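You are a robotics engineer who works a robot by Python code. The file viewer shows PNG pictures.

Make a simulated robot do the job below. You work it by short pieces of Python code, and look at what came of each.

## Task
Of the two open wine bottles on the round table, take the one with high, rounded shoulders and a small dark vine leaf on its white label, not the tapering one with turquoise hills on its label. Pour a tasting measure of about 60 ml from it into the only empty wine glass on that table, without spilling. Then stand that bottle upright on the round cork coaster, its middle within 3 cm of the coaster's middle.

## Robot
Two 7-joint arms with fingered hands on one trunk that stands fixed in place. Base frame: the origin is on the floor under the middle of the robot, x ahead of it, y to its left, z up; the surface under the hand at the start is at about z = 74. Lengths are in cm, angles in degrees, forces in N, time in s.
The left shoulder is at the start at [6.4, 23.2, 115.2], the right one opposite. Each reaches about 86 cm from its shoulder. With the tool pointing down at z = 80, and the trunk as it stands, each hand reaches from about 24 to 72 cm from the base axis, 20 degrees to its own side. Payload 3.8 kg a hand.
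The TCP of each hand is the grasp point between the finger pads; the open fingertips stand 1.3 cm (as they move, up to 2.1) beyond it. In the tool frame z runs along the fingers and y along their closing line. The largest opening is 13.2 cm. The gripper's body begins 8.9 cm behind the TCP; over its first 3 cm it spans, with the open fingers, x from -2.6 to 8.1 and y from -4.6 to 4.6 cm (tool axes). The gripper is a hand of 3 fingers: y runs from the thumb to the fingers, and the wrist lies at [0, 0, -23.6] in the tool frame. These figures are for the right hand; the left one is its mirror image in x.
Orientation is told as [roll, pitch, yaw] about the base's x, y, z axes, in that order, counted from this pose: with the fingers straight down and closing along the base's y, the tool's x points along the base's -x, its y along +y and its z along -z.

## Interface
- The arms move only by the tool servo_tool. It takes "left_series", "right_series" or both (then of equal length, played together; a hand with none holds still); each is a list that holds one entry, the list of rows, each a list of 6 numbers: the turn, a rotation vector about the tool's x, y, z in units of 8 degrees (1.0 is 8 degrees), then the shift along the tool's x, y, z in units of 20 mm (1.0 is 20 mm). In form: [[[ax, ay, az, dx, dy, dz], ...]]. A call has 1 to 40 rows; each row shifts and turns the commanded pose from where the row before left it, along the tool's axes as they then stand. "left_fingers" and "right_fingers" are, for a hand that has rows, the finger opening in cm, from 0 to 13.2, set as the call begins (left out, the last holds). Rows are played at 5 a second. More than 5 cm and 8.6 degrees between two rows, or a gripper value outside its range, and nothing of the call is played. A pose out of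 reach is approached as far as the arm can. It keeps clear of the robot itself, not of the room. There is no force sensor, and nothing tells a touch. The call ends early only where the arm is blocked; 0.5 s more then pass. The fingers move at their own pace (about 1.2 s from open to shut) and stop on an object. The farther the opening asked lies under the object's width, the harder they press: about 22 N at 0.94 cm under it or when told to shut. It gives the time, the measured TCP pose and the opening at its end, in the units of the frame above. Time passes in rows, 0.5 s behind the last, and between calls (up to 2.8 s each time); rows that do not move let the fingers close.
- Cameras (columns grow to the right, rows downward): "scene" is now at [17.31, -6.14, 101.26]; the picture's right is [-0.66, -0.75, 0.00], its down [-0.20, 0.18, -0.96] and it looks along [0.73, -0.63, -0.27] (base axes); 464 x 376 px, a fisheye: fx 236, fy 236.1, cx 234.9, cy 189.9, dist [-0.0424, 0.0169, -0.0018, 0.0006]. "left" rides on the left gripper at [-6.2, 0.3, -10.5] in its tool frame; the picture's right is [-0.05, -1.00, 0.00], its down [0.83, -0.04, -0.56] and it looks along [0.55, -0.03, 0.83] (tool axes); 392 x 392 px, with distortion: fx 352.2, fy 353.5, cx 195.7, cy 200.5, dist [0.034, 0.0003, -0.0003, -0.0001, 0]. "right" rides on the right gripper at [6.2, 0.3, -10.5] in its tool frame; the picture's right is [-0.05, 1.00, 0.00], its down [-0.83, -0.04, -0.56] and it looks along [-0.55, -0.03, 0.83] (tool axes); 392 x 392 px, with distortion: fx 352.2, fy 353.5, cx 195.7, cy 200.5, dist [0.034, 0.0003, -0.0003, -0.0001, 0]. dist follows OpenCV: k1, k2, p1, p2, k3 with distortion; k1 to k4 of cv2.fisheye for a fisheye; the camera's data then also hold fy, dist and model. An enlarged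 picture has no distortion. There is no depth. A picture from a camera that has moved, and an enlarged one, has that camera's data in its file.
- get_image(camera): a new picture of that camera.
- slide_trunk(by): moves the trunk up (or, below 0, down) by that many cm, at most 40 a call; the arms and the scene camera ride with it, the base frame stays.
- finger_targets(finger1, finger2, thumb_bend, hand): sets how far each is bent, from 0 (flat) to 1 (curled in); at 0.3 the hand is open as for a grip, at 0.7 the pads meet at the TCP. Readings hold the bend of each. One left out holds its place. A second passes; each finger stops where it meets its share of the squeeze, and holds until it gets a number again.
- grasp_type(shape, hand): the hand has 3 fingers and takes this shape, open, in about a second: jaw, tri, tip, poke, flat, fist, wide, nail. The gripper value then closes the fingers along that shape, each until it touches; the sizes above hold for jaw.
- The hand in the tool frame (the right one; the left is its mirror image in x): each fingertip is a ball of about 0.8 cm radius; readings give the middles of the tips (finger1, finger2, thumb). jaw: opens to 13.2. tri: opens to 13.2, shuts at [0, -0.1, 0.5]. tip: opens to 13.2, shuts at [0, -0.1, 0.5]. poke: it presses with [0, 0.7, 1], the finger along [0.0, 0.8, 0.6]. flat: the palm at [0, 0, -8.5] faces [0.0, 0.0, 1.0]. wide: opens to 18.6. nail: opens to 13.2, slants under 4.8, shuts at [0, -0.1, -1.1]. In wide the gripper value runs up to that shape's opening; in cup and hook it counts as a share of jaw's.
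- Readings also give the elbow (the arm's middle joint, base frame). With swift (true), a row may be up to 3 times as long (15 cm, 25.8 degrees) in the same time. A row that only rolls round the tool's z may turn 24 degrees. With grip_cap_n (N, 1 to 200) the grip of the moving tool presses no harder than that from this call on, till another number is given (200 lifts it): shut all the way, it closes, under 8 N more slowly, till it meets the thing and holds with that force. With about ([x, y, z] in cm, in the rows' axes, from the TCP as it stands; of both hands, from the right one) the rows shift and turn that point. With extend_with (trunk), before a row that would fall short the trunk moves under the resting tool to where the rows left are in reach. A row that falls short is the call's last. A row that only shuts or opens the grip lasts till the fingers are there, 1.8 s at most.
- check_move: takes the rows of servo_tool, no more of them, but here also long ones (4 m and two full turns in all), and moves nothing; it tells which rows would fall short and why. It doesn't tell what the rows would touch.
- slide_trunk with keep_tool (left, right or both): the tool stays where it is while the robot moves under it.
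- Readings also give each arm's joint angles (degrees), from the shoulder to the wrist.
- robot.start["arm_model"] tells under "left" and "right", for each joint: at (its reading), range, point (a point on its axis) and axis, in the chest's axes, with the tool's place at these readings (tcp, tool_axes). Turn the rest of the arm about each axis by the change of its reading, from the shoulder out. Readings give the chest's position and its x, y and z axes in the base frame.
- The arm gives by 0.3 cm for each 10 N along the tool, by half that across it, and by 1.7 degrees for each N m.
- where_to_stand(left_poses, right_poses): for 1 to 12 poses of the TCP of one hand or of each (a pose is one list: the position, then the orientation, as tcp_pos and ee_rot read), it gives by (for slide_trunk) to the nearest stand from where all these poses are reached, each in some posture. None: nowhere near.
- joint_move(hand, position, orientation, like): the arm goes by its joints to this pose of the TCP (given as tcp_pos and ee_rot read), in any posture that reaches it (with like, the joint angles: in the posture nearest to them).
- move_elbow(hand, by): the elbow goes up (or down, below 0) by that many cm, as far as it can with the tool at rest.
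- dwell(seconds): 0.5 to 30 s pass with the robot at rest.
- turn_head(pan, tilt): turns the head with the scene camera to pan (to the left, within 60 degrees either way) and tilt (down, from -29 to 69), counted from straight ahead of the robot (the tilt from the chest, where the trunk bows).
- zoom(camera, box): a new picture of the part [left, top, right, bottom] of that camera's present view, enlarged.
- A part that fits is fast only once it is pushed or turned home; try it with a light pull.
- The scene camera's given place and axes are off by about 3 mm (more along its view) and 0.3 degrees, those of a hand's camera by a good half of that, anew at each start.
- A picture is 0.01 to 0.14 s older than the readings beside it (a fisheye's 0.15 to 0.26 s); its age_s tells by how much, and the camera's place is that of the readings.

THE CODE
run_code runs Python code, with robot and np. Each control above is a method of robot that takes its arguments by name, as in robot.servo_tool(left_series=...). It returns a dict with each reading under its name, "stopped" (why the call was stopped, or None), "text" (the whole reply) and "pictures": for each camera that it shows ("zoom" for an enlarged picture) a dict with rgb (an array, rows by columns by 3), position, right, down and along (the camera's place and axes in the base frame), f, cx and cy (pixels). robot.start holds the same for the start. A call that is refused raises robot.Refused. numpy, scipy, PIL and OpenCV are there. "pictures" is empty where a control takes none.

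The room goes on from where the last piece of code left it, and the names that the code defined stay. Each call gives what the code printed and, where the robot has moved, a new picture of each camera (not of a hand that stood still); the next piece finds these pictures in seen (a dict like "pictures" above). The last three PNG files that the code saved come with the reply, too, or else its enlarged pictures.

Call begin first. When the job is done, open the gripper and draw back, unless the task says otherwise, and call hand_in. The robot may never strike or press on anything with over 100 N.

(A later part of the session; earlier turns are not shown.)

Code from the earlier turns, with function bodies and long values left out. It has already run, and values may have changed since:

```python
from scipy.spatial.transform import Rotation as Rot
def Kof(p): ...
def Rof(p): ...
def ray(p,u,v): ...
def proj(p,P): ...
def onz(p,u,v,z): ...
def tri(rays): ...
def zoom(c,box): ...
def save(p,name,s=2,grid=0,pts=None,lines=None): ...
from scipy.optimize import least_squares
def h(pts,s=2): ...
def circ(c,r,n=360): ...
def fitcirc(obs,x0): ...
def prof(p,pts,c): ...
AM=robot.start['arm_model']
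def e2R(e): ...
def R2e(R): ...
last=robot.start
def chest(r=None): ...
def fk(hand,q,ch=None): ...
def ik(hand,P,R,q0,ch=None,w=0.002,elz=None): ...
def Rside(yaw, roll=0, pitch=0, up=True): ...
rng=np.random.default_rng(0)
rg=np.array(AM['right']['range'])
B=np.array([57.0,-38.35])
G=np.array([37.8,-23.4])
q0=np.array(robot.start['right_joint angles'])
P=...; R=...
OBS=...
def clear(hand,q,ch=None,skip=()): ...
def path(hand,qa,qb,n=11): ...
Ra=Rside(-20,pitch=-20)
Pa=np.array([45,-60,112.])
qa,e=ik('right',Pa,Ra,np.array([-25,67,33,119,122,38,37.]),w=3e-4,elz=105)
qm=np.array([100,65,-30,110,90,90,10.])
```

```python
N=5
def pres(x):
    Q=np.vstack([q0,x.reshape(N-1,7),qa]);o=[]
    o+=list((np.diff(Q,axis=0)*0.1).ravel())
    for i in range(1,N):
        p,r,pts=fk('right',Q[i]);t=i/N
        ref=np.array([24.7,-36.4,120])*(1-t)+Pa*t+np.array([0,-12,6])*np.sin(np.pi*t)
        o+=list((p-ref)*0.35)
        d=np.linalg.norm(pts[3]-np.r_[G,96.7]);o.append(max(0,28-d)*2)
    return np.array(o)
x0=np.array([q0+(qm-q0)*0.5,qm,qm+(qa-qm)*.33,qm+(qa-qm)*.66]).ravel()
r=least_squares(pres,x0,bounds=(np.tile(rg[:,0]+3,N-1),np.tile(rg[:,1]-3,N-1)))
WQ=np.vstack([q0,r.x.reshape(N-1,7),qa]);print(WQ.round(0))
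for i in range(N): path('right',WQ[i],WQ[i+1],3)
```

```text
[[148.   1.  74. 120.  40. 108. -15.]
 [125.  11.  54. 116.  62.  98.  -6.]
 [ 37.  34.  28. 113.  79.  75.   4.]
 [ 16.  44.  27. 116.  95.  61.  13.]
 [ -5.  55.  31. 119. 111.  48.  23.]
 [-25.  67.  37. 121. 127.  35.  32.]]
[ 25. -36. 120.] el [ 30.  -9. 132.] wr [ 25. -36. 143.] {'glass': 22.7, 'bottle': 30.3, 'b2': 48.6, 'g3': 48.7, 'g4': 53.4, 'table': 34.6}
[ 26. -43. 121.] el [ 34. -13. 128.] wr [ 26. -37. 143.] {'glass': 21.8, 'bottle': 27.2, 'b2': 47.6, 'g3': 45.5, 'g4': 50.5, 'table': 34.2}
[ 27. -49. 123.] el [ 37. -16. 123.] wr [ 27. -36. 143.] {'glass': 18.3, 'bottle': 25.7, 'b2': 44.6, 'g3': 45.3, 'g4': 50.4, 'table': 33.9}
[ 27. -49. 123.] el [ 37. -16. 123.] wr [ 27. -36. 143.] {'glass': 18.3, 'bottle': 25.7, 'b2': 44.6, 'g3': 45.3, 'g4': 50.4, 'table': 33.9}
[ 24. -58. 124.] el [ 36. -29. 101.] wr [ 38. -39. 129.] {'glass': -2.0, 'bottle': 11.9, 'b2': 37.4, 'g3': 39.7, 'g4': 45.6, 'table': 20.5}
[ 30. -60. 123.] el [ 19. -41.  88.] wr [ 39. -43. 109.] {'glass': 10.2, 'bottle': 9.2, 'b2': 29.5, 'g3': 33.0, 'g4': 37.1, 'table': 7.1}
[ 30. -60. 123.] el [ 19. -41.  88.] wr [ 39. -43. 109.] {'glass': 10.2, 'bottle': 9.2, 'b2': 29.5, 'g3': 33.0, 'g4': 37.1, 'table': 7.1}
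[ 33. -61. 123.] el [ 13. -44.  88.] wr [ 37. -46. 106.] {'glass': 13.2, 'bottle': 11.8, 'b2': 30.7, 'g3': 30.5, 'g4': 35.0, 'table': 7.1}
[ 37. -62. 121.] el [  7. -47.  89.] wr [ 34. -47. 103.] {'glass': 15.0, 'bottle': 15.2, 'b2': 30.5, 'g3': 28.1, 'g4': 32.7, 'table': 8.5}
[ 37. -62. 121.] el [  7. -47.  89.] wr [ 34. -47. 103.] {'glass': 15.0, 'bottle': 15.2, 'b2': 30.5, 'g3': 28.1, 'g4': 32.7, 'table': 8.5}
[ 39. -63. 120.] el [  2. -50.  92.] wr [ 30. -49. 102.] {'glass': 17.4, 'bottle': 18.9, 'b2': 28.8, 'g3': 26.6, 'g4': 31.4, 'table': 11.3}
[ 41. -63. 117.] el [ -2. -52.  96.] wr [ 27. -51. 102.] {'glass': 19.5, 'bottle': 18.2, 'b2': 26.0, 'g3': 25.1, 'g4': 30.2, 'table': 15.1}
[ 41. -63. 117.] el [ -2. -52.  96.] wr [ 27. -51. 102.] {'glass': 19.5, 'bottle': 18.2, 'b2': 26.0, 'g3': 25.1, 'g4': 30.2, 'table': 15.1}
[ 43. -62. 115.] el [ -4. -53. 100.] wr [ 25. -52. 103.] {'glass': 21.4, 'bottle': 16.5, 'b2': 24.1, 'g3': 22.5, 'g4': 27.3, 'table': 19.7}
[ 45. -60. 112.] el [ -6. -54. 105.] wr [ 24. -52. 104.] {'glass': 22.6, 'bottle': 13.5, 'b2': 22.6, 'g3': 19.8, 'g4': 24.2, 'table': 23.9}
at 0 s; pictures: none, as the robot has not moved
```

```python
N=6
def pres(x):
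    Q=np.vstack([q0,x.reshape(N-1,7),qa]);o=[]
    o+=list((np.diff(Q,axis=0)*0.15).ravel())
    for i in range(N):
      for f in (0,0.33,0.67):
        if i==0 and f==0: continue
        p,r,pts=fk('right',Q[i]*(1-f)+Q[i+1]*f);t=(i+f)/N
        ref=np.array([24.7,-36.4,120])*(1-t)+Pa*t+np.array([0,-14,6])*np.sin(np.pi*t)
        o+=list((p-ref)*0.12)
        d=np.linalg.norm(pts[3]-np.r_[G,96.7]);o.append(max(0,27-d)*3);o.append(max(0,100-pts[3][2]))
    return np.array(o)
x0=np.array([[135,35,30,115,60,100,-10],[110,60,0,110,80,90,0],[70,70,-10,110,95,75,10],[30,70,5,115,110,60,20],[0,68,20,118,120,48,25]],float).ravel()
r=least_squares(pres,x0,bounds=(np.tile(rg[:,0]+3,N-1),np.tile(rg[:,1]-3,N-1)),max_nfev=25)
WQ=np.vstack([q0,r.x.reshape(N-1,7),qa]);print(WQ.round(0))
for i in range(N): path('right',WQ[i],WQ[i+1],3)
```

```text
[[148.   1.  74. 120.  40. 108. -15.]
 [127.  26.  59. 111.  64. 112.  -7.]
 [101.  55.  44. 103.  86. 111.   1.]
 [ 62.  60.  30. 101. 104.  99.   8.]
 [ 27.  66.  24. 105. 115.  79.  16.]
 [ -2.  67.  27. 113. 122.  57.  24.]
 [-25.  67.  37. 121. 127.  35.  32.]]
[ 25. -36. 120.] el [ 30.  -9. 132.] wr [ 25. -36. 143.] {'glass': 22.7, 'bottle': 30.3, 'b2': 48.6, 'g3': 48.7, 'g4': 53.4, 'table': 34.6}
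[ 26. -44. 120.] el [ 35. -17. 130.] wr [ 24. -41. 143.] {'glass': 22.2, 'bottle': 27.3, 'b2': 47.2, 'g3': 44.3, 'g4': 49.6, 'table': 34.3}
[ 25. -51. 121.] el [ 37. -25. 126.] wr [ 23. -45. 143.] {'glass': 19.7, 'bottle': 23.7, 'b2': 45.0, 'g3': 42.6, 'g4': 48.6, 'table': 33.9}
[ 25. -51. 121.] el [ 37. -25. 126.] wr [ 23. -45. 143.] {'glass': 19.7, 'bottle': 23.7, 'b2': 45.0, 'g3': 42.6, 'g4': 48.6, 'table': 33.9}
[ 20. -59. 122.] el [ 37. -34. 122.] wr [ 22. -48. 143.] {'glass': 17.4, 'bottle': 17.8, 'b2': 39.6, 'g3': 41.6, 'g4': 47.2, 'table': 33.5}
[ 14. -64. 127.] el [ 33. -42. 118.] wr [ 22. -50. 144.] {'glass': 17.4, 'bottle': 17.7, 'b2': 36.9, 'g3': 40.9, 'g4': 44.5, 'table': 33.1}
[ 14. -64. 127.] el [ 33. -42. 118.] wr [ 22. -50. 144.] {'glass': 17.4, 'bottle': 17.7, 'b2': 36.9, 'g3': 40.9, 'g4': 44.5, 'table': 33.1}
[ 17. -66. 132.] el [ 31. -45. 110.] wr [ 30. -49. 140.] {'glass': 15.3, 'bottle': 17.5, 'b2': 36.1, 'g3': 36.5, 'g4': 40.9, 'table': 29.6}
[ 24. -68. 134.] el [ 26. -48. 104.] wr [ 37. -49. 132.] {'glass': 16.4, 'bottle': 20.9, 'b2': 36.6, 'g3': 35.2, 'g4': 40.7, 'table': 23.5}
[ 24. -68. 134.] el [ 26. -48. 104.] wr [ 37. -49. 132.] {'glass': 16.4, 'bottle': 20.9, 'b2': 36.6, 'g3': 35.2, 'g4': 40.7, 'table': 23.5}
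[ 30. -68. 135.] el [ 20. -51. 101.] wr [ 39. -49. 124.] {'glass': 19.6, 'bottle': 19.5, 'b2': 32.4, 'g3': 34.5, 'g4': 39.0, 'table': 20.2}
[ 37. -68. 131.] el [ 13. -53. 100.] wr [ 38. -50. 115.] {'glass': 21.8, 'bottle': 15.1, 'b2': 29.0, 'g3': 30.9, 'g4': 34.6, 'table': 19.1}
[ 37. -68. 131.] el [ 13. -53. 100.] wr [ 38. -50. 115.] {'glass': 21.8, 'bottle': 15.1, 'b2': 29.0, 'g3': 30.9, 'g4': 34.6, 'table': 19.1}
[ 41. -67. 127.] el [  7. -54. 100.] wr [ 35. -51. 110.] {'glass': 20.9, 'bottle': 16.0, 'b2': 29.4, 'g3': 27.7, 'g4': 31.6, 'table': 19.0}
[ 44. -65. 121.] el [  2. -55. 101.] wr [ 32. -52. 106.] {'glass': 20.3, 'bottle': 18.9, 'b2': 25.4, 'g3': 24.5, 'g4': 28.6, 'table': 20.2}
[ 44. -65. 121.] el [  2. -55. 101.] wr [ 32. -52. 106.] {'glass': 20.3, 'bottle': 18.9, 'b2': 25.4, 'g3': 24.5, 'g4': 28.6, 'table': 20.2}
[ 45. -63. 117.] el [ -2. -55. 102.] wr [ 28. -52. 105.] {'glass': 21.3, 'bottle': 16.8, 'b2': 22.9, 'g3': 22.1, 'g4': 26.4, 'table': 22.0}
[ 45. -60. 112.] el [ -6. -54. 105.] wr [ 24. -52. 104.] {'glass': 22.6, 'bottle': 13.5, 'b2': 22.6, 'g3': 19.8, 'g4': 24.2, 'table': 23.9}
at 0 s; pictures: none, as the robot has not moved
```

```python
def upd(r):
    global last
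    last=r; return r
def show(r=None,hands=('right',)):
    r=r or last
    print('t',r['clock'],'stopped',r.get('stopped'))
    for hd in hands: print(' ',hd,r[hd+'_tcp_pos'],r[hd+'_ee_rot'],'w',r[hd+'_gripper_width'],'q',r[hd+'_joint angles'],'el',r[hd+'_elbow'])
    print('  chest',r['chest position'])
def jm(hand,q):
    p,r,_=fk(hand,q)
    res=upd(robot.joint_move(hand=hand,position=[float(x) for x in p],orientation=[float(x) for x in R2e(r)],like=[float(x) for x in q]))
    show(res,(hand,)); return res
for i in (1,2,3):
    r=jm('right',WQ[i])
    if r['stopped'] or np.abs(np.array(r['right_joint angles'])-WQ[i]).max()>20: break
print(r['text'])
```

```text
t 1.4 stopped None
  right [24.74, -51.18, 120.62] [-11.7, -8.6, -24.8] w 13.2 q [135.8, 21.9, 65.7, 110.9, 58.8, 102.0, -1.8] el [35.29, -21.25, 130.08]
  chest [2.44, 0.08, 112.74]
t 2.7 stopped None
  right [14.52, -64.07, 126.67] [-41.7, -12.5, -42.7] w 13.21 q [128.7, 32.4, 63.1, 105.3, 60.2, 74.6, 11.7] el [35.63, -27.83, 128.44]
  chest [2.03, -0.01, 113.29]
clock: 2.7
left_tcp_pos: [43.45, -6.92, 121.66]
left_ee_rot: [0.2, 0.3, 0.0]
left_gripper_width: 13.19
left_shape: jaw
left_bend: [0.3, 0.3, 0.3]
left_fingertips: [[-1.21, 7.42, 0.48], [1.21, 7.42, 0.56], [0.02, -7.53, 0.36]]
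left_joint angles: [146.9, 28.4, -80.5, 60.6, -54.4, 106.3, -20.9]
left_elbow: [31.46, 18.19, 135.46]
right_tcp_pos: [14.52, -64.07, 126.67]
right_ee_rot: [-41.7, -12.5, -42.7]
right_gripper_width: 13.21
right_shape: jaw
right_bend: [0.3, 0.3, 0.3]
right_fingertips: [[1.16, 7.36, 0.47], [-1.22, 7.39, 0.47], [0.05, -7.59, 0.47]]
right_joint angles: [128.7, 32.4, 63.1, 105.3, 60.2, 74.6, 11.7]
right_elbow: [35.63, -27.83, 128.44]
trunk travel left (down, up): [-42.5, 5.7]
chest position: [2.03, -0.01, 113.29]
chest axes: [[0.944, 0.0002, -0.3299], [-0.0002, 1.0, 0.0002], [0.3299, -0.0001, 0.944]]
head pan, tilt: [-41.1, 15.7]
at 3 s; pictures: scene, right, left
```

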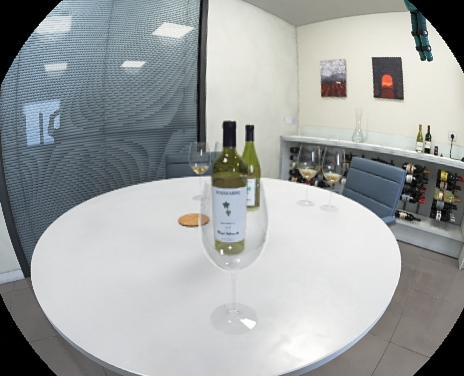

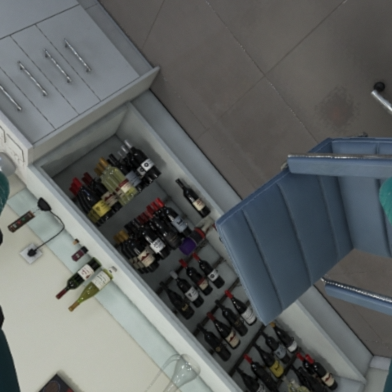

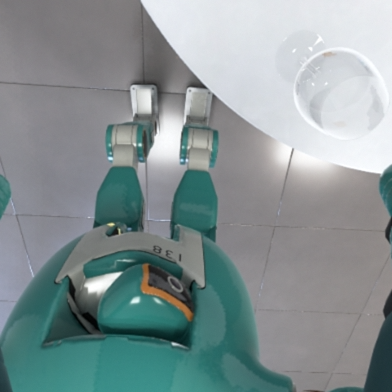

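```python
def cur(hand): return np.array(last[hand+'_tcp_pos'],float),e2R(last[hand+'_ee_rot'])
def curq(hand): return np.array(last[hand+'_joint angles'],float)
def swivel(hand,P,R,q,zs):
    for zz in zs:
        q,e=ik(hand,P,R,q,w=3e-4,elz=zz);print(zz,q.round(0),round(e,2),fk(hand,q)[2][3].round(0),{k:float(v) for k,v in clear(hand,q).items()})
P,R=cur('right')
swivel('right',P,R,curq('right'),[128,124,120,116,112])
print()
qn=np.array([95,60,40,100,85,70,12.]);p,r_,pts=fk('right',qn);print(p,pts[3],pts[5],R2e(r_))
swivel('right',p,r_,qn,[130,125,120,116,112,110])
```

```text
128 [127.  33.  62. 105.  61.  76.  11.] 0.0 [ 36. -28. 128.] {'glass': 21.2, 'bottle': 24.4, 'b2': 46.0, 'g3': 42.8, 'g4': 49.3, 'table': 34.5}
124 [118.  39.  56. 105.  70.  87.   6.] 0.0 [ 36. -32. 124.] {'glass': 19.1, 'bottle': 20.1, 'b2': 41.6, 'g3': 42.8, 'g4': 49.3, 'table': 34.2}
120 [108.  46.  49. 105.  79. 100.   3.] 0.0 [ 35. -37. 120.] {'glass': 17.4, 'bottle': 17.4, 'b2': 38.1, 'g3': 42.8, 'g4': 47.8, 'table': 33.9}
116 [ 96.  56.  44. 104.  88. 115.   1.] 0.0 [ 32. -43. 116.] {'glass': 17.5, 'bottle': 18.1, 'b2': 36.9, 'g3': 39.8, 'g4': 43.6, 'table': 33.5}
112 [ 96.  56.  44. 104.  88. 115.   1.] 0.02 [ 32. -43. 116.] {'glass': 17.5, 'bottle': 18.1, 'b2': 36.9, 'g3': 39.8, 'g4': 43.6, 'table': 33.5}

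[  5.975 -66.369 145.696] [ 30.984 -44.66  116.958] [ 23.288 -50.291 145.306] [-91.    -20.249 -46.777]
130 [131.  32.  64. 102.  24.  30.  47.] 0.0 [ 35. -27. 130.] {'glass': 22.3, 'bottle': 26.7, 'b2': 48.1, 'g3': 56.3, 'g4': 59.6, 'table': 34.7}
125 [120.  39.  55. 101.  52.  39.  27.] 0.0 [ 36. -32. 125.] {'glass': 19.7, 'bottle': 21.1, 'b2': 42.3, 'g3': 51.3, 'g4': 53.7, 'table': 34.3}
120 [106.  49.  46. 101.  72.  55.  15.] 0.0 [ 34. -39. 120.] {'glass': 17.9, 'bottle': 18.0, 'b2': 38.0, 'g3': 44.0, 'g4': 47.1, 'table': 33.8}
116 [ 89.  66.  38. 100.  91.  78.  12.] 0.0 [ 29. -47. 116.] {'glass': 19.7, 'bottle': 22.0, 'b2': 38.7, 'g3': 38.2, 'g4': 42.8, 'table': 33.3}
112 [ 78.  75.  35.  99. 100.  90.  13.] 0.01 [ 24. -51. 115.] {'glass': 22.0, 'bottle': 27.0, 'b2': 42.1, 'g3': 37.9, 'g4': 43.5, 'table': 32.9}
110 [ 78.  75.  35.  99. 100.  90.  13.] 0.02 [ 24. -51. 115.] {'glass': 22.0, 'bottle': 27.1, 'b2': 42.1, 'g3': 37.9, 'g4': 43.5, 'table': 32.9}
at 3 s; pictures: none, as the robot has not moved
```

```python
for qn in ([60,70,15,90,100,55,15.],[40,70,20,95,105,55,15.],[20,75,25,100,110,50,20.]):
    qn=np.array(qn);p,r_,pts=fk('right',qn);print(p,pts[3],pts[5],R2e(r_),r_[:,2])
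    q=qn
    for zz in [115,110,106,103,100,97]:
        for q_ in (qn,np.array([110,40,60,100,60,50,20.])):
            q,e=ik('right',p,r_,q_,w=3e-4,elz=zz)
            if e<0.005: print('  ',zz,q.round(0),fk('right',q)[2][3].round(0),min(clear('right',q).values()))
```

```text
[ 39.728 -60.585 151.809] [ 23.052 -51.032 108.102] [ 42.28  -49.732 130.974] [-154.604   12.58   -37.896] [-0.108 -0.459  0.882]
   115 [ 56.  89.  -2.  90. 116.  74.  22.] [ 17. -54. 115.] 24.2
   115 [107.  20.  74.  92. -76.  31. 129.] [ 39. -25. 115.] 11.6
   110 [ 58.  76.  10.  90. 105.  61.  17.] [ 21. -52. 110.] 21.8
   110 [ 96.  25.  61.  92. -51.  18. 114.] [ 38. -29. 110.] 6.7
   106 [64. 62. 21. 90. 92. 46. 14.] [ 26. -49. 106.] 17.2
   106 [85. 33. 48. 91. 19. 13. 56.] [ 36. -35. 106.] 5.0
   103 [73. 47. 34. 91. 72. 28. 18.] [ 31. -42. 104.] 10.4
   103 [73. 46. 35. 91. 71. 27. 18.] [ 32. -42. 104.] 10.3
[ 43.183 -63.038 142.94 ] [ 17.277 -52.977 103.99 ] [ 41.023 -52.017 122.149] [-162.841   22.95   -40.558] [ 0.091 -0.466  0.88 ]
   115 [ 29.  94.   5.  94. 123.  79.  27.] [ 12. -56. 115.] 18.9
   115 [ 110.   17.   92.   98. -100.   49.  142.] [ 39. -23. 115.] 11.6
   110 [ 33.  84.  12.  95. 115.  69.  21.] [ 14. -55. 110.] 18.9
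   110 [100.  18.  82.  97. -92.  38. 143.] [ 39. -25. 110.] 6.7
   106 [ 37.  75.  17.  95. 109.  60.  17.] [ 16. -54. 106.] 18.9
   106 [ 92.  19.  74.  97. -85.  28. 143.] [ 38. -27. 106.] 2.7
   103 [ 41.  67.  22.  95. 103.  52.  14.] [ 18. -52. 103.] 18.9
   103 [ 85.  22.  67.  97. -74.  20. 139.] [ 36. -30. 103.] -0.1
   100 [47. 58. 28. 95. 96. 42. 12.] [ 21. -50. 100.] 18.2
   100 [ 76.  27.  58.  97. -43.  10. 115.] [ 34. -33. 100.] 0.4
   97 [59. 42. 41. 96. 75. 20. 15.] [ 28. -42.  97.] 10.3
   97 [61. 40. 42. 96. 72. 18. 16.] [ 28. -41.  97.] 9.5
[ 45.78  -62.377 137.878] [ 10.446 -55.168 104.812] [ 37.487 -53.729 117.51 ] [-177.682   30.379  -41.64 ] [ 0.351 -0.366  0.862]
   115 [  1.  94.  23.  99. 121.  70.  31.] [  8. -56. 115.] 18.8
   115 [110.  19. 101. 103.  63. -68. -28.] [ 39. -24. 115.] 11.6
   110 [ 12.  85.  22.  99. 116.  61.  26.] [  9. -56. 110.] 18.8
   110 [101.  18.  93. 103.  68. -58. -23.] [ 39. -25. 110.] 6.7
   106 [ 18.  77.  24. 100. 111.  53.  21.] [ 10. -56. 106.] 18.8
   106 [ 93.  18.  85. 103.  71. -50. -19.] [ 38. -26. 106.] 2.7
   103 [ 23.  71.  26. 100. 108.  46.  18.] [ 11. -54. 103.] 18.8
   103 [ 87.  19.  80. 103.  74. -43. -16.] [ 37. -28. 103.] -0.3
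   100 [ 28.  65.  29. 100. 104.  38.  15.] [ 13. -53. 100.] 18.8
   97 [ 34.  57.  34. 101. 100.  28.  11.] [ 16. -50.  97.] 16.5
at 3 s; pictures: none, as the robot has not moved
```

```python
Rb=Rside(-55,pitch=-10,roll=0);Wb=np.array([20,-70,124.]);Pb=Wb+Rb[:,2]*23.6
print(Pb)
for zz,q_ in [(125,[110,70,20,80,80,50,20.]),(118,[70,80,20,80,80,50,20.]),(112,[50,80,20,80,80,50,20.]),(106,[30,70,20,80,80,50,20.])]:
    q,e=ik('right',Pb,Rb,np.array(q_),w=3e-4,elz=zz);print(zz,q.round(0),round(e,3),fk('right',q)[2][3].round(0),min(clear('right',q).values()))
Rb=Rside(-35,pitch=-35,roll=0);Pb=Wb+Rb[:,2]*23.6
print(Pb)
for zz,q_ in [(125,[110,70,20,80,80,50,20.]),(118,[70,80,20,80,80,50,20.]),(112,[50,80,20,80,80,50,20.]),(106,[30,70,20,80,80,50,20.])]:
    q,e=ik('right',Pb,Rb,np.array(q_),w=3e-4,elz=zz);print(zz,q.round(0),round(e,3),fk('right',q)[2][3].round(0),min(clear('right',q).values()))
```

```text
[ 33.331 -89.038 128.098]
125 [-66.  82.  78.  83. 164.  29.  26.] 1.446 [ -5. -54. 121.] 29.0
118 [-66.  82.  78.  83. 164.  29.  26.] 1.446 [ -5. -54. 121.] 29.0
112 [-66.  82.  78.  83. 164.  29.  26.] 1.447 [ -5. -54. 121.] 29.0
106 [-66.  82.  78.  83. 164.  29.  26.] 1.447 [ -5. -54. 121.] 29.0
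[ 35.836 -81.088 137.536]
125 [-66.  82.  81.  84. 117.  33.  73.] 0.001 [ -5. -54. 122.] 29.0
118 [-12.  74.  70.  85. -16.  -6. 172.] 0.056 [ -1. -56. 108.] 27.1
112 [-12.  74.  70.  85. -16.  -6. 172.] 0.024 [ -1. -56. 108.] 27.0
106 [-12.  73.  70.  85. 164.   6.  -8.] 0.009 [ -1. -56. 107.] 27.0
at 3 s; pictures: none, as the robot has not moved
```

```python
def sols(hand,P,R,n=25,ch=None,dmin=4):
    rg=np.array(AM[hand]['range']);out=[]
    for k in range(n):
        q,e=ik(hand,P,R,rng.uniform(rg[:,0],rg[:,1]),w=1e-4,ch=ch)
        el=fk(hand,q,ch)[2][3]
        if e<0.05 and q[5]>0 and not any(np.linalg.norm(el-s[1])<dmin for s in out): out.append((q,el))
    out.sort(key=lambda s:-s[1][0]); return out
for qn in ([45,75,45,75,100,55,15.],[20,75,40,85,110,50,20.]):
    qn=np.array(qn);p,r_,pts=fk('right',qn);print(p,pts[3],pts[5],R2e(r_),r_[:,2])
    for q,el in sols('right',p,r_): print('  ',q.round(0),el.round(0),min(clear('right',q).values()))
    path('right',curq('right'),qn,5)
```

```text
[ 22.209 -80.76  147.241] [ 16.959 -54.032 108.027] [ 31.532 -66.184 131.146] [-136.758   20.784  -53.287] [-0.395 -0.617  0.681]
   [105.  48.  80.  77. -49.  23. 100.] [ 35. -39. 118.] 16.7
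   [88. 53. 68. 77. 19. 18. 50.] [ 32. -44. 111.] 15.0
   [75. 58. 60. 76. 58. 26. 23.] [ 28. -47. 108.] 16.4
   [48. 73. 46. 75. 97. 53. 15.] [ 18. -54. 108.] 22.6
   [ 12.  91.  45.  73. 125.  77.  25.] [  9. -56. 114.] 26.5
   [ 66. 124. -54.  76. 164.  95.  51.] [  5. -53. 128.] 25.3
[ 14. -64. 127.] el [ 35. -28. 129.] wr [ 22. -50. 144.] {'glass': 21.6, 'bottle': 25.2, 'b2': 46.8, 'g3': 42.8, 'g4': 49.3, 'table': 34.6}
[ 12. -71. 131.] el [ 36. -36. 119.] wr [ 26. -54. 141.] {'glass': 16.6, 'bottle': 16.5, 'b2': 38.0, 'g3': 44.1, 'g4': 48.2, 'table': 33.9}
[ 12. -75. 138.] el [ 32. -44. 112.] wr [ 29. -59. 138.] {'glass': 15.3, 'bottle': 16.6, 'b2': 36.0, 'g3': 37.8, 'g4': 41.8, 'table': 31.3}
[ 16. -78. 144.] el [ 25. -50. 108.] wr [ 31. -63. 134.] {'glass': 19.0, 'bottle': 24.1, 'b2': 39.6, 'g3': 35.1, 'g4': 40.6, 'table': 27.4}
[ 22. -81. 147.] el [ 17. -54. 108.] wr [ 32. -66. 131.] {'glass': 23.1, 'bottle': 32.2, 'b2': 40.9, 'g3': 34.5, 'g4': 40.0, 'table': 27.5}
[ 35.171 -76.869 141.513] [ 10.052 -55.388 105.438] [ 33.543 -63.586 122.037] [-162.104   29.988  -50.166] [ 0.069 -0.562  0.824]
   [65. 45. 64. 87. -7.  4. 88.] [ 28. -44. 100.] 11.6
   [39. 61. 48. 86. 95. 30. 13.] [ 17. -52. 100.] 19.6
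   [ 29.  69.  43.  85. 104.  41.  16.] [ 13. -54. 103.] 22.1
   [ 54. 124. -56.  87. 153.  89.  56.] [  6. -53. 128.] 25.5
   [-66. 100.  79.  81. 139.  82.  45.] [  5. -55. 123.] 29.0
[ 14. -64. 127.] el [ 35. -28. 129.] wr [ 22. -50. 144.] {'glass': 21.6, 'bottle': 25.2, 'b2': 46.8, 'g3': 42.8, 'g4': 49.3, 'table': 34.6}
[ 12. -70. 132.] el [ 36. -37. 116.] wr [ 27. -54. 139.] {'glass': 14.6, 'bottle': 14.5, 'b2': 36.6, 'g3': 43.5, 'g4': 46.3, 'table': 33.7}
[ 14. -74. 140.] el [ 30. -45. 107.] wr [ 30. -57. 134.] {'glass': 14.4, 'bottle': 18.0, 'b2': 36.9, 'g3': 36.1, 'g4': 40.8, 'table': 26.4}
[ 23. -75. 144.] el [ 20. -52. 103.] wr [ 33. -60. 129.] {'glass': 20.5, 'bottle': 27.6, 'b2': 38.3, 'g3': 33.8, 'g4': 39.3, 'table': 22.7}
[ 35. -77. 142.] el [ 10. -55. 105.] wr [ 34. -64. 122.] {'glass': 25.3, 'bottle': 29.4, 'b2': 34.5, 'g3': 29.1, 'g4': 34.0, 'table': 24.9}
at 3 s; pictures: none, as the robot has not moved
```

```python
r=jm('right',np.array([45,75,45,75,100,55,15.]))
```

```text
Traceback (most recent call last):
  File "code17", line 2, in <module>
    r=jm('right',np.array([45,75,45,75,100,55,15.]))
  File "code12", line 12, in jm
    res=upd(robot.joint_move(hand=hand,position=[float(x) for x in p],orientation=[float(x) for x in R2e(r)],like=[float(x) for x in q]))
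            ~~~~~~~~~~~~~~~~^^^^^^^^^^^^^^^^^^^^^^^^^^^^^^^^^^^^^^^^^^^^^^^^^^^^^^^^^^^^^^^^^^^^^^^^^^^^^^^^^^^^^^^^^^^^^^^^^^^^^^^^^^^^
Refused: it found no way there; nothing moved
at 3 s; pictures: scene
```

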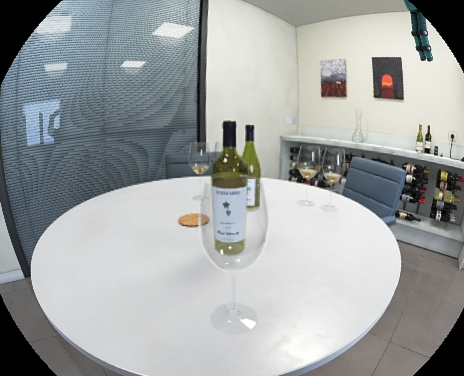

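```python
from scipy.spatial.transform import Slerp
def rows_from(P,R,poses):
    rows=[]
    for P2,R2 in poses:
        a=Rot.from_matrix(R.T@R2).as_rotvec(degrees=True)/8; d=R.T@(np.array(P2)-P)/2
        rows.append([float(x) for x in np.r_[a,d]]); P,R=np.array(P2,float),R2
    return rows
def interp(P,R,P2,R2,ds=2.,da=5.,n=None,smooth=False):
    P2=np.array(P2,float); rv=Rot.from_matrix(R.T@R2).as_rotvec()
    if n is None: n=max(1,int(np.ceil(max(np.linalg.norm(P2-P)/ds,np.degrees(np.linalg.norm(rv))/da)*(1.5 if smooth else 1))))
    ts=np.arange(1,n+1)/n
    if smooth: ts=ts*ts*(3-2*ts)
    return [(P+(P2-P)*t,R@Rot.from_rotvec(rv*t).as_matrix()) for t in ts]
def chk(hand,poses,start=None):
    P,R=start or cur(hand)
    return robot.check_move(**{hand+'_series':[rows_from(P,R,poses)]})['text']
P,R=cur('right')
p,r_,_=fk('right',np.array([45,75,45,75,100,55,15.]))
print(chk('right',interp(P,R,p,r_,3,7)))
p2,r2,_=fk('right',np.array([20,75,40,85,110,50,20.]))
print(chk('right',interp(P,R,p2,r2,3,7)))
print(chk('right',interp(P,R,Pa,Ra,3,7)))
```

```text
every row is in reach
right fingertips at the last pose, as now bent (base frame): [[15.8, -81.9, 143.6], [17.2, -83.7, 142.8], [27.3, -79.1, 152.7]]
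every row is in reach
right fingertips at the last pose, as now bent (base frame): [[28.3, -79.9, 141.0], [29.7, -81.5, 139.8], [41.3, -73.3, 144.3]]
every row is in reach
right fingertips at the last pose, as now bent (base frame): [[42.6, -67.1, 113.7], [43.4, -67.3, 111.5], [48.0, -53.2, 112.6]]
at 3 s; pictures: scene
```

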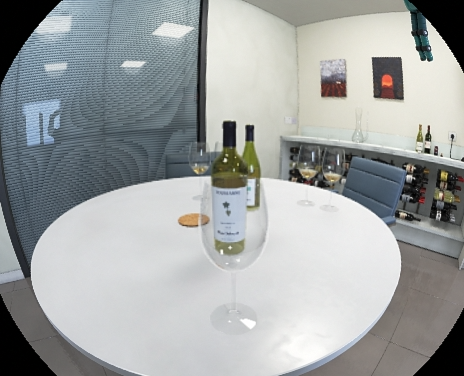

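```python
def play(hand,poses,start=None,fingers=None,quiet=False,**kw):
    P,R=start or cur(hand)
    rows=rows_from(P,R,poses)
    for i in range(0,len(rows),40):
        a={hand+'_series':[rows[i:i+40]]}
        if fingers is not None: a[hand+'_fingers']=fingers
        r=upd(robot.servo_tool(**a,**kw))
        if r['stopped']: print('STOPPED',r['stopped']); break
    if not quiet: show(r,(hand,))
    return r
def go(hand,P2,R2,ds=2.,da=5.,smooth=True,**kw):
    P,R=cur(hand); return play(hand,interp(P,R,P2,R2,ds,da,smooth=smooth),**kw)
ps=interp(P,R,p,r_,3,7)
r=play('right',ps[:len(ps)//2]);print(clear('right',curq('right')))
r=go('right',p,r_,3,7);print(clear('right',curq('right')))
```

```text
t 4.6 stopped None
  right [18.04, -71.95, 136.53] [-84.9, 4.7, -40.0] w 13.21 q [105.7, 36.6, 61.7, 92.2, 58.2, 53.5, 14.3] el [37.21, -33.22, 117.63]
  chest [2.0, -0.05, 113.45]
{'glass': np.float64(14.5), 'bottle': np.float64(14.7), 'b2': np.float64(38.0), 'g3': np.float64(43.7), 'g4': np.float64(47.8), 'table': np.float64(34.0)}
t 7.3 stopped None
  right [21.97, -80.7, 147.27] [-136.4, 20.6, -53.6] w 13.21 q [75.5, 57.4, 60.2, 76.4, 56.2, 26.0, 24.4] el [28.49, -46.75, 108.5]
  chest [2.0, -0.05, 113.45]
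{'glass': np.float64(16.4), 'bottle': np.float64(19.7), 'b2': np.float64(37.0), 'g3': np.float64(33.5), 'g4': np.float64(38.5), 'table': np.float64(28.1)}
at 7 s; pictures: scene, right, left
```

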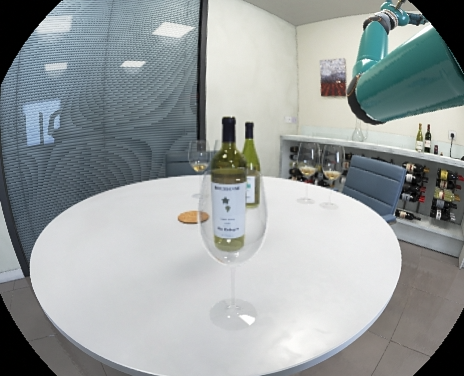

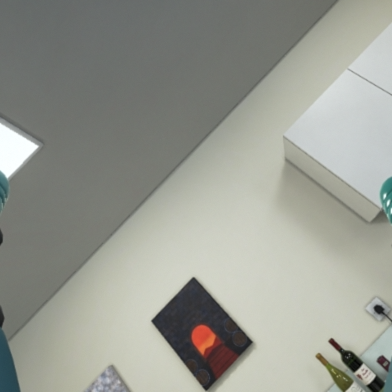

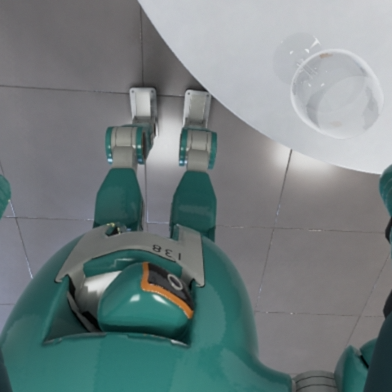

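```python
def cl(hand='right',skip=()): return {k:float(v) for k,v in clear(hand,curq(hand),skip=skip).items()}
r=go('right',p2,r2,3,7);print(cl())
P,R=cur('right')
ps=interp(P,R,Pa,Ra,n=3)
for Pn,Rn in ps:
    if min(cl().values())<8: break
    r=go('right',Pn,Rn,3,7);print(cl())
```

```text
t 9.4 stopped None
  right [35.31, -76.82, 141.42] [-162.3, 30.4, -49.7] w 13.21 q [58.1, 47.9, 59.7, 87.3, 59.7, 7.3, 27.4] el [25.62, -45.57, 99.14]
  chest [2.0, -0.06, 113.45]
{'glass': 13.9, 'bottle': 21.7, 'b2': 34.3, 'g3': 28.9, 'g4': 34.0, 'table': 18.8}
t 11.3 stopped None
  right [38.49, -71.15, 131.71] [-169.8, 42.8, -40.1] w 13.21 q [60.5, 27.7, 73.1, 108.6, 51.6, -25.7, 31.1] el [28.57, -36.59, 93.49]
  chest [2.0, -0.04, 113.45]
{'glass': 5.4, 'bottle': 18.3, 'b2': 35.1, 'g3': 29.6, 'g4': 34.5, 'table': 12.9}
at 11 s; pictures: scene, right
```

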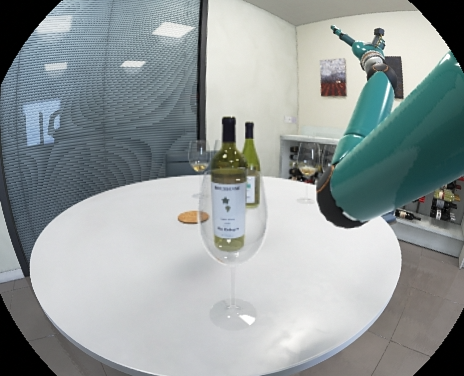

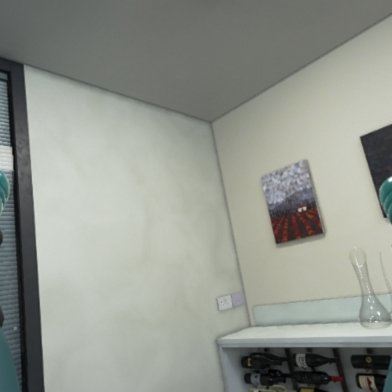

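```python
def jac(hand,q,ch=None):
    m=AM[hand]; cp,cR=ch or chest()
    R=np.eye(3);t=np.zeros(3);pts=[];ax=[]
    for i in range(7):
        a=np.array(m['axis'][i]);a=a/np.linalg.norm(a);p=np.array(m['point'][i])
        pts.append(cp+cR@(R@p+t));ax.append(cR@R@a)
        Ri=Rot.from_rotvec(a*np.radians(q[i]-m['at'][i])).as_matrix()
        t=R@(p-Ri@p)+t; R=R@Ri
    P=cp+cR@(R@np.array(m['tcp'])+t); RR=cR@R@np.array(m['tool_axes']).T
    J=np.array([np.r_[np.cross(a,P-p)/100,a] for a,p in zip(ax,pts)]).T
    return P,RR,J
def sim(hand,q,poses,ch=None,W=None):
    q=np.array(q,float);out=[];W=np.ones(7) if W is None else np.array(W)
    for P2,R2 in poses:
        for it in range(4):
            P,R,J=jac(hand,q,ch)
            e=np.r_[(P2-P)/100,Rot.from_matrix(R2@R.T).as_rotvec()]
            Jw=J*W; q=q+np.degrees(W*(Jw.T@np.linalg.solve(Jw@Jw.T+1e-6*np.eye(6),e)))
        out.append(q.copy())
    return np.array(out)
obsq=np.array([[128.7,32.4,63.1,105.3,60.2,74.6,11.7],[105.7,36.6,61.7,92.2,58.2,53.5,14.3],[75.5,57.4,60.2,76.4,56.2,26.0,24.4],[58.1,47.9,59.7,87.3,59.7,7.3,27.4],[60.5,27.7,73.1,108.6,51.6,-25.7,31.1]])
for a,b in zip(obsq[:-1],obsq[1:]):
    Pa_,Ra_,_=fk('right',a);Pb_,Rb_,_=fk('right',b)
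    print(sim('right',a,interp(Pa_,Ra_,Pb_,Rb_,n=30))[-1].round(1),b)
P,R=cur('right')
for q,el in sols('right',P,R,n=30): print('  ',q.round(0),el.round(0),min(clear('right',q).values()))
```

```text
[105.8  36.6  61.8  92.2  58.1  53.4  14.3] [105.7  36.6  61.7  92.2  58.2  53.5  14.3]
[75.5 57.4 60.2 76.4 56.2 26.  24.4] [75.5 57.4 60.2 76.4 56.2 26.  24.4]
[58.  47.9 59.7 87.3 60.1  7.4 27.1] [58.1 47.9 59.7 87.3 59.7  7.3 27.4]
[ 60.5  27.7  73.1 108.6  51.6 -25.7  31.1] [ 60.5  27.7  73.1 108.6  51.6 -25.7  31.1]
   [  67.   26.   77.  109. -125.   32. -157.] [ 31. -35.  95.] 2.7
   [  53.   31.   68.  109. -138.   19. -132.] [ 25. -39.  92.] 9.3
   [ 36.  39.  57. 108. 163.  14. -59.] [ 17. -45.  91.] 10.1
   [ 20.  51.  50. 107. 128.  26.  -9.] [  9. -50.  94.] 13.1
   [ 91. 128. -95. 109. 140.  83.  53.] [  1. -54. 125.] 25.5
   [-30.  84.  49. 105. 131.  67.  34.] [ -1. -56. 114.] 25.8
at 11 s; pictures: none, as the robot has not moved
```

```python
def rod(a,th):
    K=np.array([[0,-a[2],a[1]],[a[2],0,-a[0]],[-a[1],a[0],0]]); return np.eye(3)+np.sin(th)*K+(1-np.cos(th))*K@K
_M={}
for hd in ('left','right'):
    m=AM[hd];A=np.array(m['axis']);A=A/np.linalg.norm(A,axis=1)[:,None]
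    Ks=np.array([[[0,-a[2],a[1]],[a[2],0,-a[0]],[-a[1],a[0],0]] for a in A])
    U,_,Vt=np.linalg.svd(np.array(m['tool_axes']).T)
    _M[hd]=(A,np.array(m['point']),np.array(m['at']),Ks,Ks@Ks,np.array(m['tcp']),U@Vt)
def jac(hand,q,ch=None):
    A,Pt,at,Ks,K2,tcp,TR=_M[hand]; cp,cR=ch or chest()
    th=np.radians(q-at);Rs=np.eye(3)+np.sin(th)[:,None,None]*Ks+(1-np.cos(th))[:,None,None]*K2
    R=cR;t=cp;pts=np.empty((7,3));ax=np.empty((7,3))
    for i in range(7):
        pts[i]=R@Pt[i]+t;ax[i]=R@A[i];R=R@Rs[i];t=pts[i]-R@Pt[i]
    P=R@tcp+t
    return P,R@TR,np.vstack([np.cross(ax,P-pts).T/100,ax.T]),pts
def fk(hand,q,ch=None):
    P,R,J,pts=jac(hand,np.array(q,float),ch);return P,R,pts
def sim(hand,q,poses,ch=None,its=3):
    q=np.array(q,float);out=[];ch=ch or chest()
    for P2,R2 in poses:
        for it in range(its):
            P,R,J,_=jac(hand,q,ch);E=R2@R.T
            e=np.r_[(P2-P)/100,0.5*np.array([E[2,1]-E[1,2],E[0,2]-E[2,0],E[1,0]-E[0,1]])]
            q=q+np.degrees(J.T@np.linalg.solve(J@J.T+1e-6*np.eye(6),e))
        out.append(q.copy())
    return np.array(out)
def simseq(hand,q,keys,skip=(),verbose=True,ch=None):
    rg=np.array(AM[hand]['range']);allq=[]
    for nm,(P2,R2) in keys:
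        P,R,_=fk(hand,q,ch);Q=sim(hand,q,interp(P,R,P2,R2,1.5,3),ch);q=Q[-1];allq.append(Q)
        if verbose:
            cs=[clear(hand,x,ch,skip=skip) for x in Q[::3]]+[clear(hand,q,ch,skip=skip)]
            print('%-8s'%nm,q.round(0),'el',fk(hand,q,ch)[2][3].round(0),'lim',np.minimum(Q-rg[:,0],rg[:,1]-Q).min().round(0),'q6min',np.abs(Q[:,5]).min().round(0),{k:float(min(c[k] for c in cs)) for k in cs[0] if min(c[k] for c in cs)<12})
    return q
C=np.array([77.9,-41.3]);HG=11.7;DG=2.5
def pourpose(yaw,tilt,mouth):
    R=Rside(yaw,-tilt);return np.array(mouth)-R[:,0]*(30-HG)+R[:,2]*DG,R
def plan(y1,y2,y3):
    R1=Rside(y1);R3=Rside(y3);g=np.r_[B,74+HG]+R1[:,2]*DG
    u=Rside(y2,-90)[:,0]
    return [('grasp',(g,R1)),('lift',(g+[0,0,5],R1)),('tilt45',pourpose(y2,45,np.r_[G,108]-u*6)),('tilt65',pourpose(y2,65,np.r_[G,101]-u*1)),('tilt82',pourpose(y2,82,np.r_[G,100]-u*1)),
     ('tilt45',pourpose(y2,45,np.r_[G,108]-u*6)),('lift',(g+[0,0,5],R1)),('over',(np.r_[C,74+HG+4]+R3[:,2]*DG,R3)),('down',(np.r_[C,74+HG+.5]+R3[:,2]*DG,R3)),('back',(np.r_[C,74+HG+.5]-R3[:,2]*12,R3))]
for y1,y2 in ((10,15),(10,25)):
  R1=Rside(y1);Ppre=np.r_[B,74+HG]-R1[:,2]*8
  for zz in (93,100,108):
    q,e=ik('right',Ppre,R1,np.array([20,70,-26,110,110,35,50.]),w=3e-4,elz=zz);print('---',y1,y2,zz,q.round(0),round(e,3),fk('right',q)[2][3].round(0),clear('right',q)['glass'])
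    simseq('right',q,plan(y1,y2,-5),skip=('bottle',))
```

```text
--- 10 15 93 [ -5.  50.  -0. 111.  70.  11.  66.] 0.0 [ -3. -49.  93.] 4.6
grasp    [14. 42. -2. 98. 71.  1. 60.] el [  7. -45.  88.] lim 35.0 q6min 1.0 {'glass': 5.2, 'table': 5.7}
lift     [ 16.  32.  13. 105.  61. -17.  62.] el [  7. -41.  85.] lim 39.0 q6min 5.0 {'glass': 8.2, 'table': 4.8}
tilt45   [-20.  59.  17. 123.  59.   7.  45.] el [ -7. -52. 100.] lim 21.0 q6min 0.0 {'glass': 6.4, 'table': 5.2}
tilt65   [-18.  54.  14. 123.  47.   5.  32.] el [ -7. -51.  98.] lim 21.0 q6min 5.0 {'glass': 7.4, 'table': 10.4}
tilt82   [-20.  58.  22. 125.  42.   3.  27.] el [ -7. -52. 100.] lim 19.0 q6min 3.0 {'glass': 7.9, 'table': 11.0}
tilt45   [-20.  59.  17. 123.  59.   7.  45.] el [ -7. -52. 100.] lim 19.0 q6min 3.0 {'glass': 7.3}
lift     [ 16.  31.  13. 105.  62. -18.  61.] el [  7. -41.  85.] lim 22.0 q6min 0.0 {'glass': 6.4, 'table': 4.6}
over     [54. 29.  6. 52. 54. -2. 58.] el [ 27. -35.  92.] lim 41.0 q6min 2.0 {'glass': 2.8, 'b2': 7.3, 'table': 4.1}
down     [ 56.  34. -12.  44.  59.  10.  69.] el [ 28. -37.  93.] lim 42.0 q6min 2.0 {'glass': 3.4, 'b2': 7.3, 'table': 6.2}
back     [ 30.  11.  25.  90.  45. -18.  51.] el [ 14. -30.  82.] lim 34.0 q6min 1.0 {'glass': 2.1, 'b2': 7.3, 'table': 1.6}
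--- 10 15 100 [ -2.  68. -17. 111.  91.  31.  57.] 0.0 [  2. -54. 100.] 4.6
grasp    [ 18.  61. -22.  98.  98.  21.  50.] el [  9. -51.  95.] lim 34.0 q6min 21.0 {'glass': 5.2, 'table': 5.7}
lift     [ 18.  68. -21. 105. 116.  22.  37.] el [ 10. -53.  99.] lim 39.0 q6min 21.0 {'glass': 8.2, 'table': 7.0}
tilt45   [-30.  93.   3. 122.  95.  44.  26.] el [  2. -57. 115.] lim 22.0 q6min 23.0 {'glass': 6.4, 'table': 10.9}
tilt65   [-22.  91.  -6. 123.  95.  43.   2.] el [  2. -57. 113.] lim 21.0 q6min 43.0 {'glass': 7.4, 'table': 10.4}
tilt82   [-43.  95.  17. 124.  97.  44. -10.] el [  2. -56. 118.] lim 20.0 q6min 44.0 {'glass': 7.9, 'table': 11.0}
tilt45   [-30.  95.   2. 122.  96.  46.  26.] el [  3. -57. 116.] lim 20.0 q6min 44.0 {'glass': 7.3}
lift     [ 19.  69. -22. 105. 115.  23.  39.] el [ 10. -53.  99.] lim 22.0 q6min 23.0 {'glass': 6.4, 'table': 10.7}
over     [ 58.  45. -31.  53. 110.  16.  37.] el [ 28. -41.  96.] lim 39.0 q6min 16.0 {'glass': 6.7, 'b2': 7.3, 'table': 9.7}
down     [ 59.  42. -34.  44.  90.  18.  59.] el [ 28. -39.  96.] lim 42.0 q6min 16.0 {'glass': 5.6, 'b2': 7.3, 'table': 6.2}
back     [ 30.  53. -24.  90. 126.  30.  18.] el [ 15. -48.  93.] lim 38.0 q6min 17.0 {'glass': 5.1, 'b2': 7.3, 'table': 6.2}
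--- 10 15 108 [ 21.  87. -55. 112. 102.  55.  61.] 0.0 [ 10. -56. 108.] 4.6
grasp    [ 35.  76. -54.  99. 106.  41.  58.] el [ 15. -54. 103.] lim 33.0 q6min 41.0 {'glass': 5.1, 'table': 5.7}
lift     [ 36.  83. -51. 106. 115.  40.  53.] el [ 14. -55. 107.] lim 38.0 q6min 40.0 {'glass': 8.2, 'table': 7.0}
tilt45   [ 20. 110. -58. 125. 100.  61.  29.] el [  9. -55. 121.] lim 19.0 q6min 41.0 {'glass': 6.4, 'table': 10.9}
tilt65   [ 20. 106. -59. 125. 100.  61.   4.] el [  9. -56. 118.] lim 19.0 q6min 61.0 {'glass': 7.4, 'table': 10.4}
tilt82   [ 20. 115. -58. 127. 101.  62.  -6.] el [  9. -55. 123.] lim 17.0 q6min 61.0 {'glass': 7.9, 'table': 11.0}
tilt45   [ 20. 110. -58. 125. 100.  61.  29.] el [  9. -55. 121.] lim 17.0 q6min 61.0 {'glass': 7.3}
lift     [ 36.  83. -51. 106. 115.  40.  53.] el [ 14. -55. 107.] lim 20.0 q6min 40.0 {'glass': 6.4, 'table': 10.7}
over     [ 65.  52. -54.  53. 118.  25.  49.] el [ 29. -43. 100.] lim 40.0 q6min 25.0 {'glass': 7.7, 'b2': 7.3, 'table': 9.7}
down     [ 65.  47. -55.  44. 106.  26.  61.] el [ 30. -41.  98.] lim 42.0 q6min 25.0 {'glass': 6.4, 'b2': 7.3, 'table': 6.2}
back     [ 42.  66. -50.  91. 128.  44.  36.] el [ 19. -51. 100.] lim 36.0 q6min 27.0 {'glass': 5.1, 'b2': 7.3, 'table': 6.2}
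--- 10 25 93 [ -5.  50.  -0. 111.  70.  11.  66.] 0.0 [ -3. -49.  93.] 4.6
grasp    [14. 42. -2. 98. 71.  1. 60.] el [  7. -45.  88.] lim 35.0 q6min 1.0 {'glass': 5.2, 'table': 5.7}
lift     [ 16.  32.  13. 105.  61. -17.  62.] el [  7. -41.  85.] lim 39.0 q6min 5.0 {'glass': 8.2, 'table': 4.8}
tilt45   [-16.  81.   4. 114.  60.  25.  55.] el [  1. -56. 108.] lim 30.0 q6min 1.0 {'glass': 6.8, 'table': 5.7}
tilt65   [-13.  74.   3. 115.  52.  21.  37.] el [ -1. -55. 105.] lim 29.0 q6min 21.0 {'glass': 7.4, 'table': 10.4}
tilt82   [-17.  76.  12. 116.  48.  18.  30.] el [ -1. -56. 107.] lim 28.0 q6min 18.0 {'glass': 7.9, 'table': 11.0}
tilt45   [-16.  81.   4. 114.  61.  25.  54.] el [  1. -56. 108.] lim 28.0 q6min 18.0 {'glass': 7.3}
lift     [ 16.  30.  14. 105.  63. -19.  59.] el [  7. -40.  85.] lim 30.0 q6min 1.0 {'glass': 6.8, 'table': 4.2}
over     [54. 29.  6. 52. 56. -2. 56.] el [ 27. -35.  92.] lim 41.0 q6min 2.0 {'glass': 2.8, 'b2': 7.3, 'table': 3.9}
down     [ 56.  35. -13.  44.  62.  10.  67.] el [ 28. -37.  93.] lim 42.0 q6min 2.0 {'glass': 3.4, 'b2': 7.3, 'table': 6.2}
back     [ 31.  10.  26.  90.  47. -18.  48.] el [ 14. -29.  82.] lim 33.0 q6min 1.0 {'glass': 1.9, 'b2': 7.3, 'table': 1.6}
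--- 10 25 100 [ -2.  68. -17. 111.  91.  31.  57.] 0.0 [  2. -54. 100.] 4.6
grasp    [ 18.  61. -22.  98.  98.  21.  50.] el [  9. -51.  95.] lim 34.0 q6min 21.0 {'glass': 5.2, 'table': 5.7}
lift     [ 18.  68. -21. 105. 116.  22.  37.] el [ 10. -53.  99.] lim 39.0 q6min 21.0 {'glass': 8.2, 'table': 7.0}
tilt45   [-15.  92.  -5. 114.  75.  36.  46.] el [  4. -57. 113.] lim 30.0 q6min 21.0 {'glass': 6.8, 'table': 10.8}
tilt65   [-13.  86.  -6. 115.  72.  32.  24.] el [  3. -57. 110.] lim 29.0 q6min 32.0 {'glass': 7.4, 'table': 10.4}
tilt82   [-22.  89.   7. 116.  72.  31.  12.] el [  2. -57. 113.] lim 28.0 q6min 31.0 {'glass': 7.9, 'table': 11.0}
tilt45   [-16.  92.  -4. 114.  75.  36.  46.] el [  4. -57. 113.] lim 28.0 q6min 31.0 {'glass': 7.3}
lift     [ 18.  67. -19. 105. 116.  21.  36.] el [  9. -53.  99.] lim 30.0 q6min 20.0 {'glass': 6.8, 'table': 10.7}
over     [ 57.  44. -28.  53. 109.  15.  36.] el [ 28. -41.  96.] lim 39.0 q6min 15.0 {'glass': 6.5, 'b2': 7.3, 'table': 9.7}
down     [ 59.  41. -32.  44.  88.  17.  59.] el [ 28. -39.  95.] lim 42.0 q6min 15.0 {'glass': 5.5, 'b2': 7.3, 'table': 6.2}
back     [ 29.  51. -22.  90. 126.  28.  16.] el [ 14. -47.  92.] lim 38.0 q6min 15.0 {'glass': 5.1, 'b2': 7.3, 'table': 6.2}
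--- 10 25 108 [ 21.  87. -55. 112. 102.  55.  61.] 0.0 [ 10. -56. 108.] 4.6
grasp    [ 35.  76. -54.  99. 106.  41.  58.] el [ 15. -54. 103.] lim 33.0 q6min 41.0 {'glass': 5.1, 'table': 5.7}
lift     [ 36.  83. -51. 106. 115.  40.  53.] el [ 14. -55. 107.] lim 38.0 q6min 40.0 {'glass': 8.2, 'table': 7.0}
tilt45   [ 24. 106. -56. 116.  86.  53.  42.] el [ 10. -56. 119.] lim 28.0 q6min 41.0 {'glass': 6.8, 'table': 10.8}
tilt65   [ 24. 103. -56. 117.  87.  53.  18.] el [ 10. -56. 117.] lim 27.0 q6min 53.0 {'glass': 7.4, 'table': 10.4}
tilt82   [ 24. 111. -55. 118.  88.  53.   6.] el [ 10. -55. 121.] lim 26.0 q6min 53.0 {'glass': 7.9, 'table': 11.0}
tilt45   [ 24. 106. -56. 116.  86.  53.  42.] el [ 10. -56. 119.] lim 26.0 q6min 53.0 {'glass': 7.3}
lift     [ 36.  82. -51. 106. 115.  40.  53.] el [ 14. -55. 107.] lim 28.0 q6min 40.0 {'glass': 6.8, 'table': 10.7}
over     [ 65.  52. -54.  53. 118.  25.  49.] el [ 29. -43. 100.] lim 40.0 q6min 25.0 {'glass': 7.7, 'b2': 7.3, 'table': 9.7}
down     [ 65.  47. -55.  44. 105.  26.  61.] el [ 30. -40.  98.] lim 42.0 q6min 25.0 {'glass': 6.4, 'b2': 7.3, 'table': 6.2}
back     [ 42.  66. -50.  91. 128.  44.  36.] el [ 19. -51.  99.] lim 36.0 q6min 27.0 {'glass': 5.1, 'b2': 7.3, 'table': 6.2}
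at 11 s; pictures: none, as the robot has not moved
```

```python
import time
qc=curq('right');ch=chest()
def fastpath(q,keys):
    allq=[]
    for P2,R2 in keys:
        P,R,_=fk('right',q,ch);Q=sim('right',q,interp(P,R,P2,R2,4,9),ch,its=2);q=Q[-1];allq.append(Q)
    return np.vstack(allq)
Rs_=Rside(5);Ps_=np.array([42,-53,100.])
Gt=np.r_[G,96.7]
def cost(x):
    keys=[(p2,r2)]+[(p2+x[0:3],Rot.from_rotvec(x[3:6],degrees=True).as_matrix()@r2),(Pa+np.array([0,-5,6])+x[6:9],Rot.from_rotvec(x[9:12],degrees=True).as_matrix()@Ra),(Ps_,Rs_)]
    Q=fastpath(qc,keys);c=0
    lim=np.minimum(Q-rg[:,0],rg[:,1]-Q).min();c+=max(0,15-lim)
    F=[fk('right',q,ch) for q in Q[4:]]
    els=np.array([f[2][3] for f in F]);d=np.linalg.norm(els-Gt,axis=1).min();c+=max(0,24-d)*2
    c+=max(0,90-els[:,2].min())
    c+=max(0,-Q[-1][5]+25)+max(0,102-els[-1][2])+0.01*np.abs(x).sum()
    c+=max(0,112-keys[2][0][2])+np.linalg.norm(F[-1][0]-Ps_)
    return c,keys,Q
t0=time.time();best=(1e9,)
for it in range(300):
    x=rng.normal(size=12)*np.array([8,8,8,30,30,30,6,6,6,30,30,30]) if it<120 else bx+rng.normal(size=12)*np.array([2,2,2,8,8,8]*2)
    c,keys,Q=cost(x)
    if c<best[0]: best=(c,keys,Q);bx=x
    if time.time()-t0>40: break
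print(it,best[0],bx)
for k in best[1]: print(k[0],R2e(k[1]),k[1][:,2])
simseq('right',qc,[(str(i),k) for i,k in enumerate(best[1])])
```

```text
299 1.7921849516488322 [ -8.196 -17.248   9.392   3.063  16.1   -42.566  -2.911  -1.441   0.454  -6.189 -37.348  32.755]
[ 35.171 -76.869 141.513] [-162.104   29.988  -50.166] [ 0.069 -0.562  0.824]
[ 26.974 -94.116 150.905] [-179.571   36.648 -102.679] [-0.138 -0.581  0.802]
[ 42.089 -66.441 118.454] [175.391  32.767  10.179] [0.517 0.174 0.838]
[ 42. -53. 100.] [175.  90.   0.] [0.996 0.087 0.   ]
0        [57. 49. 59. 87. 62.  9. 26.] el [ 25. -46.  99.] lim 37.0 q6min 2.0 {'glass': 5.9}
1        [-504.   78.  575.   44.  114.   82.  -22.] el [  3. -45. 141.] lim -438.0 q6min 10.0 {}
2        [-496.  175.  615.   59.  133.  -78.   -4.] el [ 18. -43.  95.] lim -472.0 q6min 4.0 {'glass': 9.2, 'table': 11.0}
3        [-535.  196.  598.  115.   91.  -54.   38.] el [ -1. -36.  87.] lim -469.0 q6min 54.0 {'bottle': 10.9, 'table': 6.6}
at 11 s; pictures: none, as the robot has not moved
```

```python
q=simseq('right',qc,[('p2',(p2,r2))])
_,_,pts=fk('right',q);ax=pts[5]-pts[1];ax/=np.linalg.norm(ax);Wp=pts[5]
def rollpose(a):
    Rr=Rot.from_rotvec(ax*a,degrees=True).as_matrix();return Wp+Rr@(p2-Wp),Rr@r2
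q=simseq('right',q,[(str(a),rollpose(a)) for a in (-20,-40,-60,-80)])
print(rollpose(-80)[0])
```

```text
p2       [57. 49. 59. 87. 62.  9. 26.] el [ 25. -46.  99.] lim 37.0 q6min 2.0 {'glass': 5.9}
-20      [46. 56. 51. 86. 59.  8. 28.] el [ 20. -50.  99.] lim 57.0 q6min 8.0 {}
-40      [34. 64. 45. 86. 56.  8. 29.] el [ 15. -53. 101.] lim 58.0 q6min 8.0 {}
-60      [21. 74. 40. 85. 54.  7. 31.] el [ 10. -55. 105.] lim 58.0 q6min 7.0 {}
-80      [ 6. 84. 38. 84. 52.  7. 33.] el [  7. -56. 110.] lim 59.0 q6min 7.0 {}
[ 53.956 -65.436 133.797]
at 11 s; pictures: none, as the robot has not moved
```

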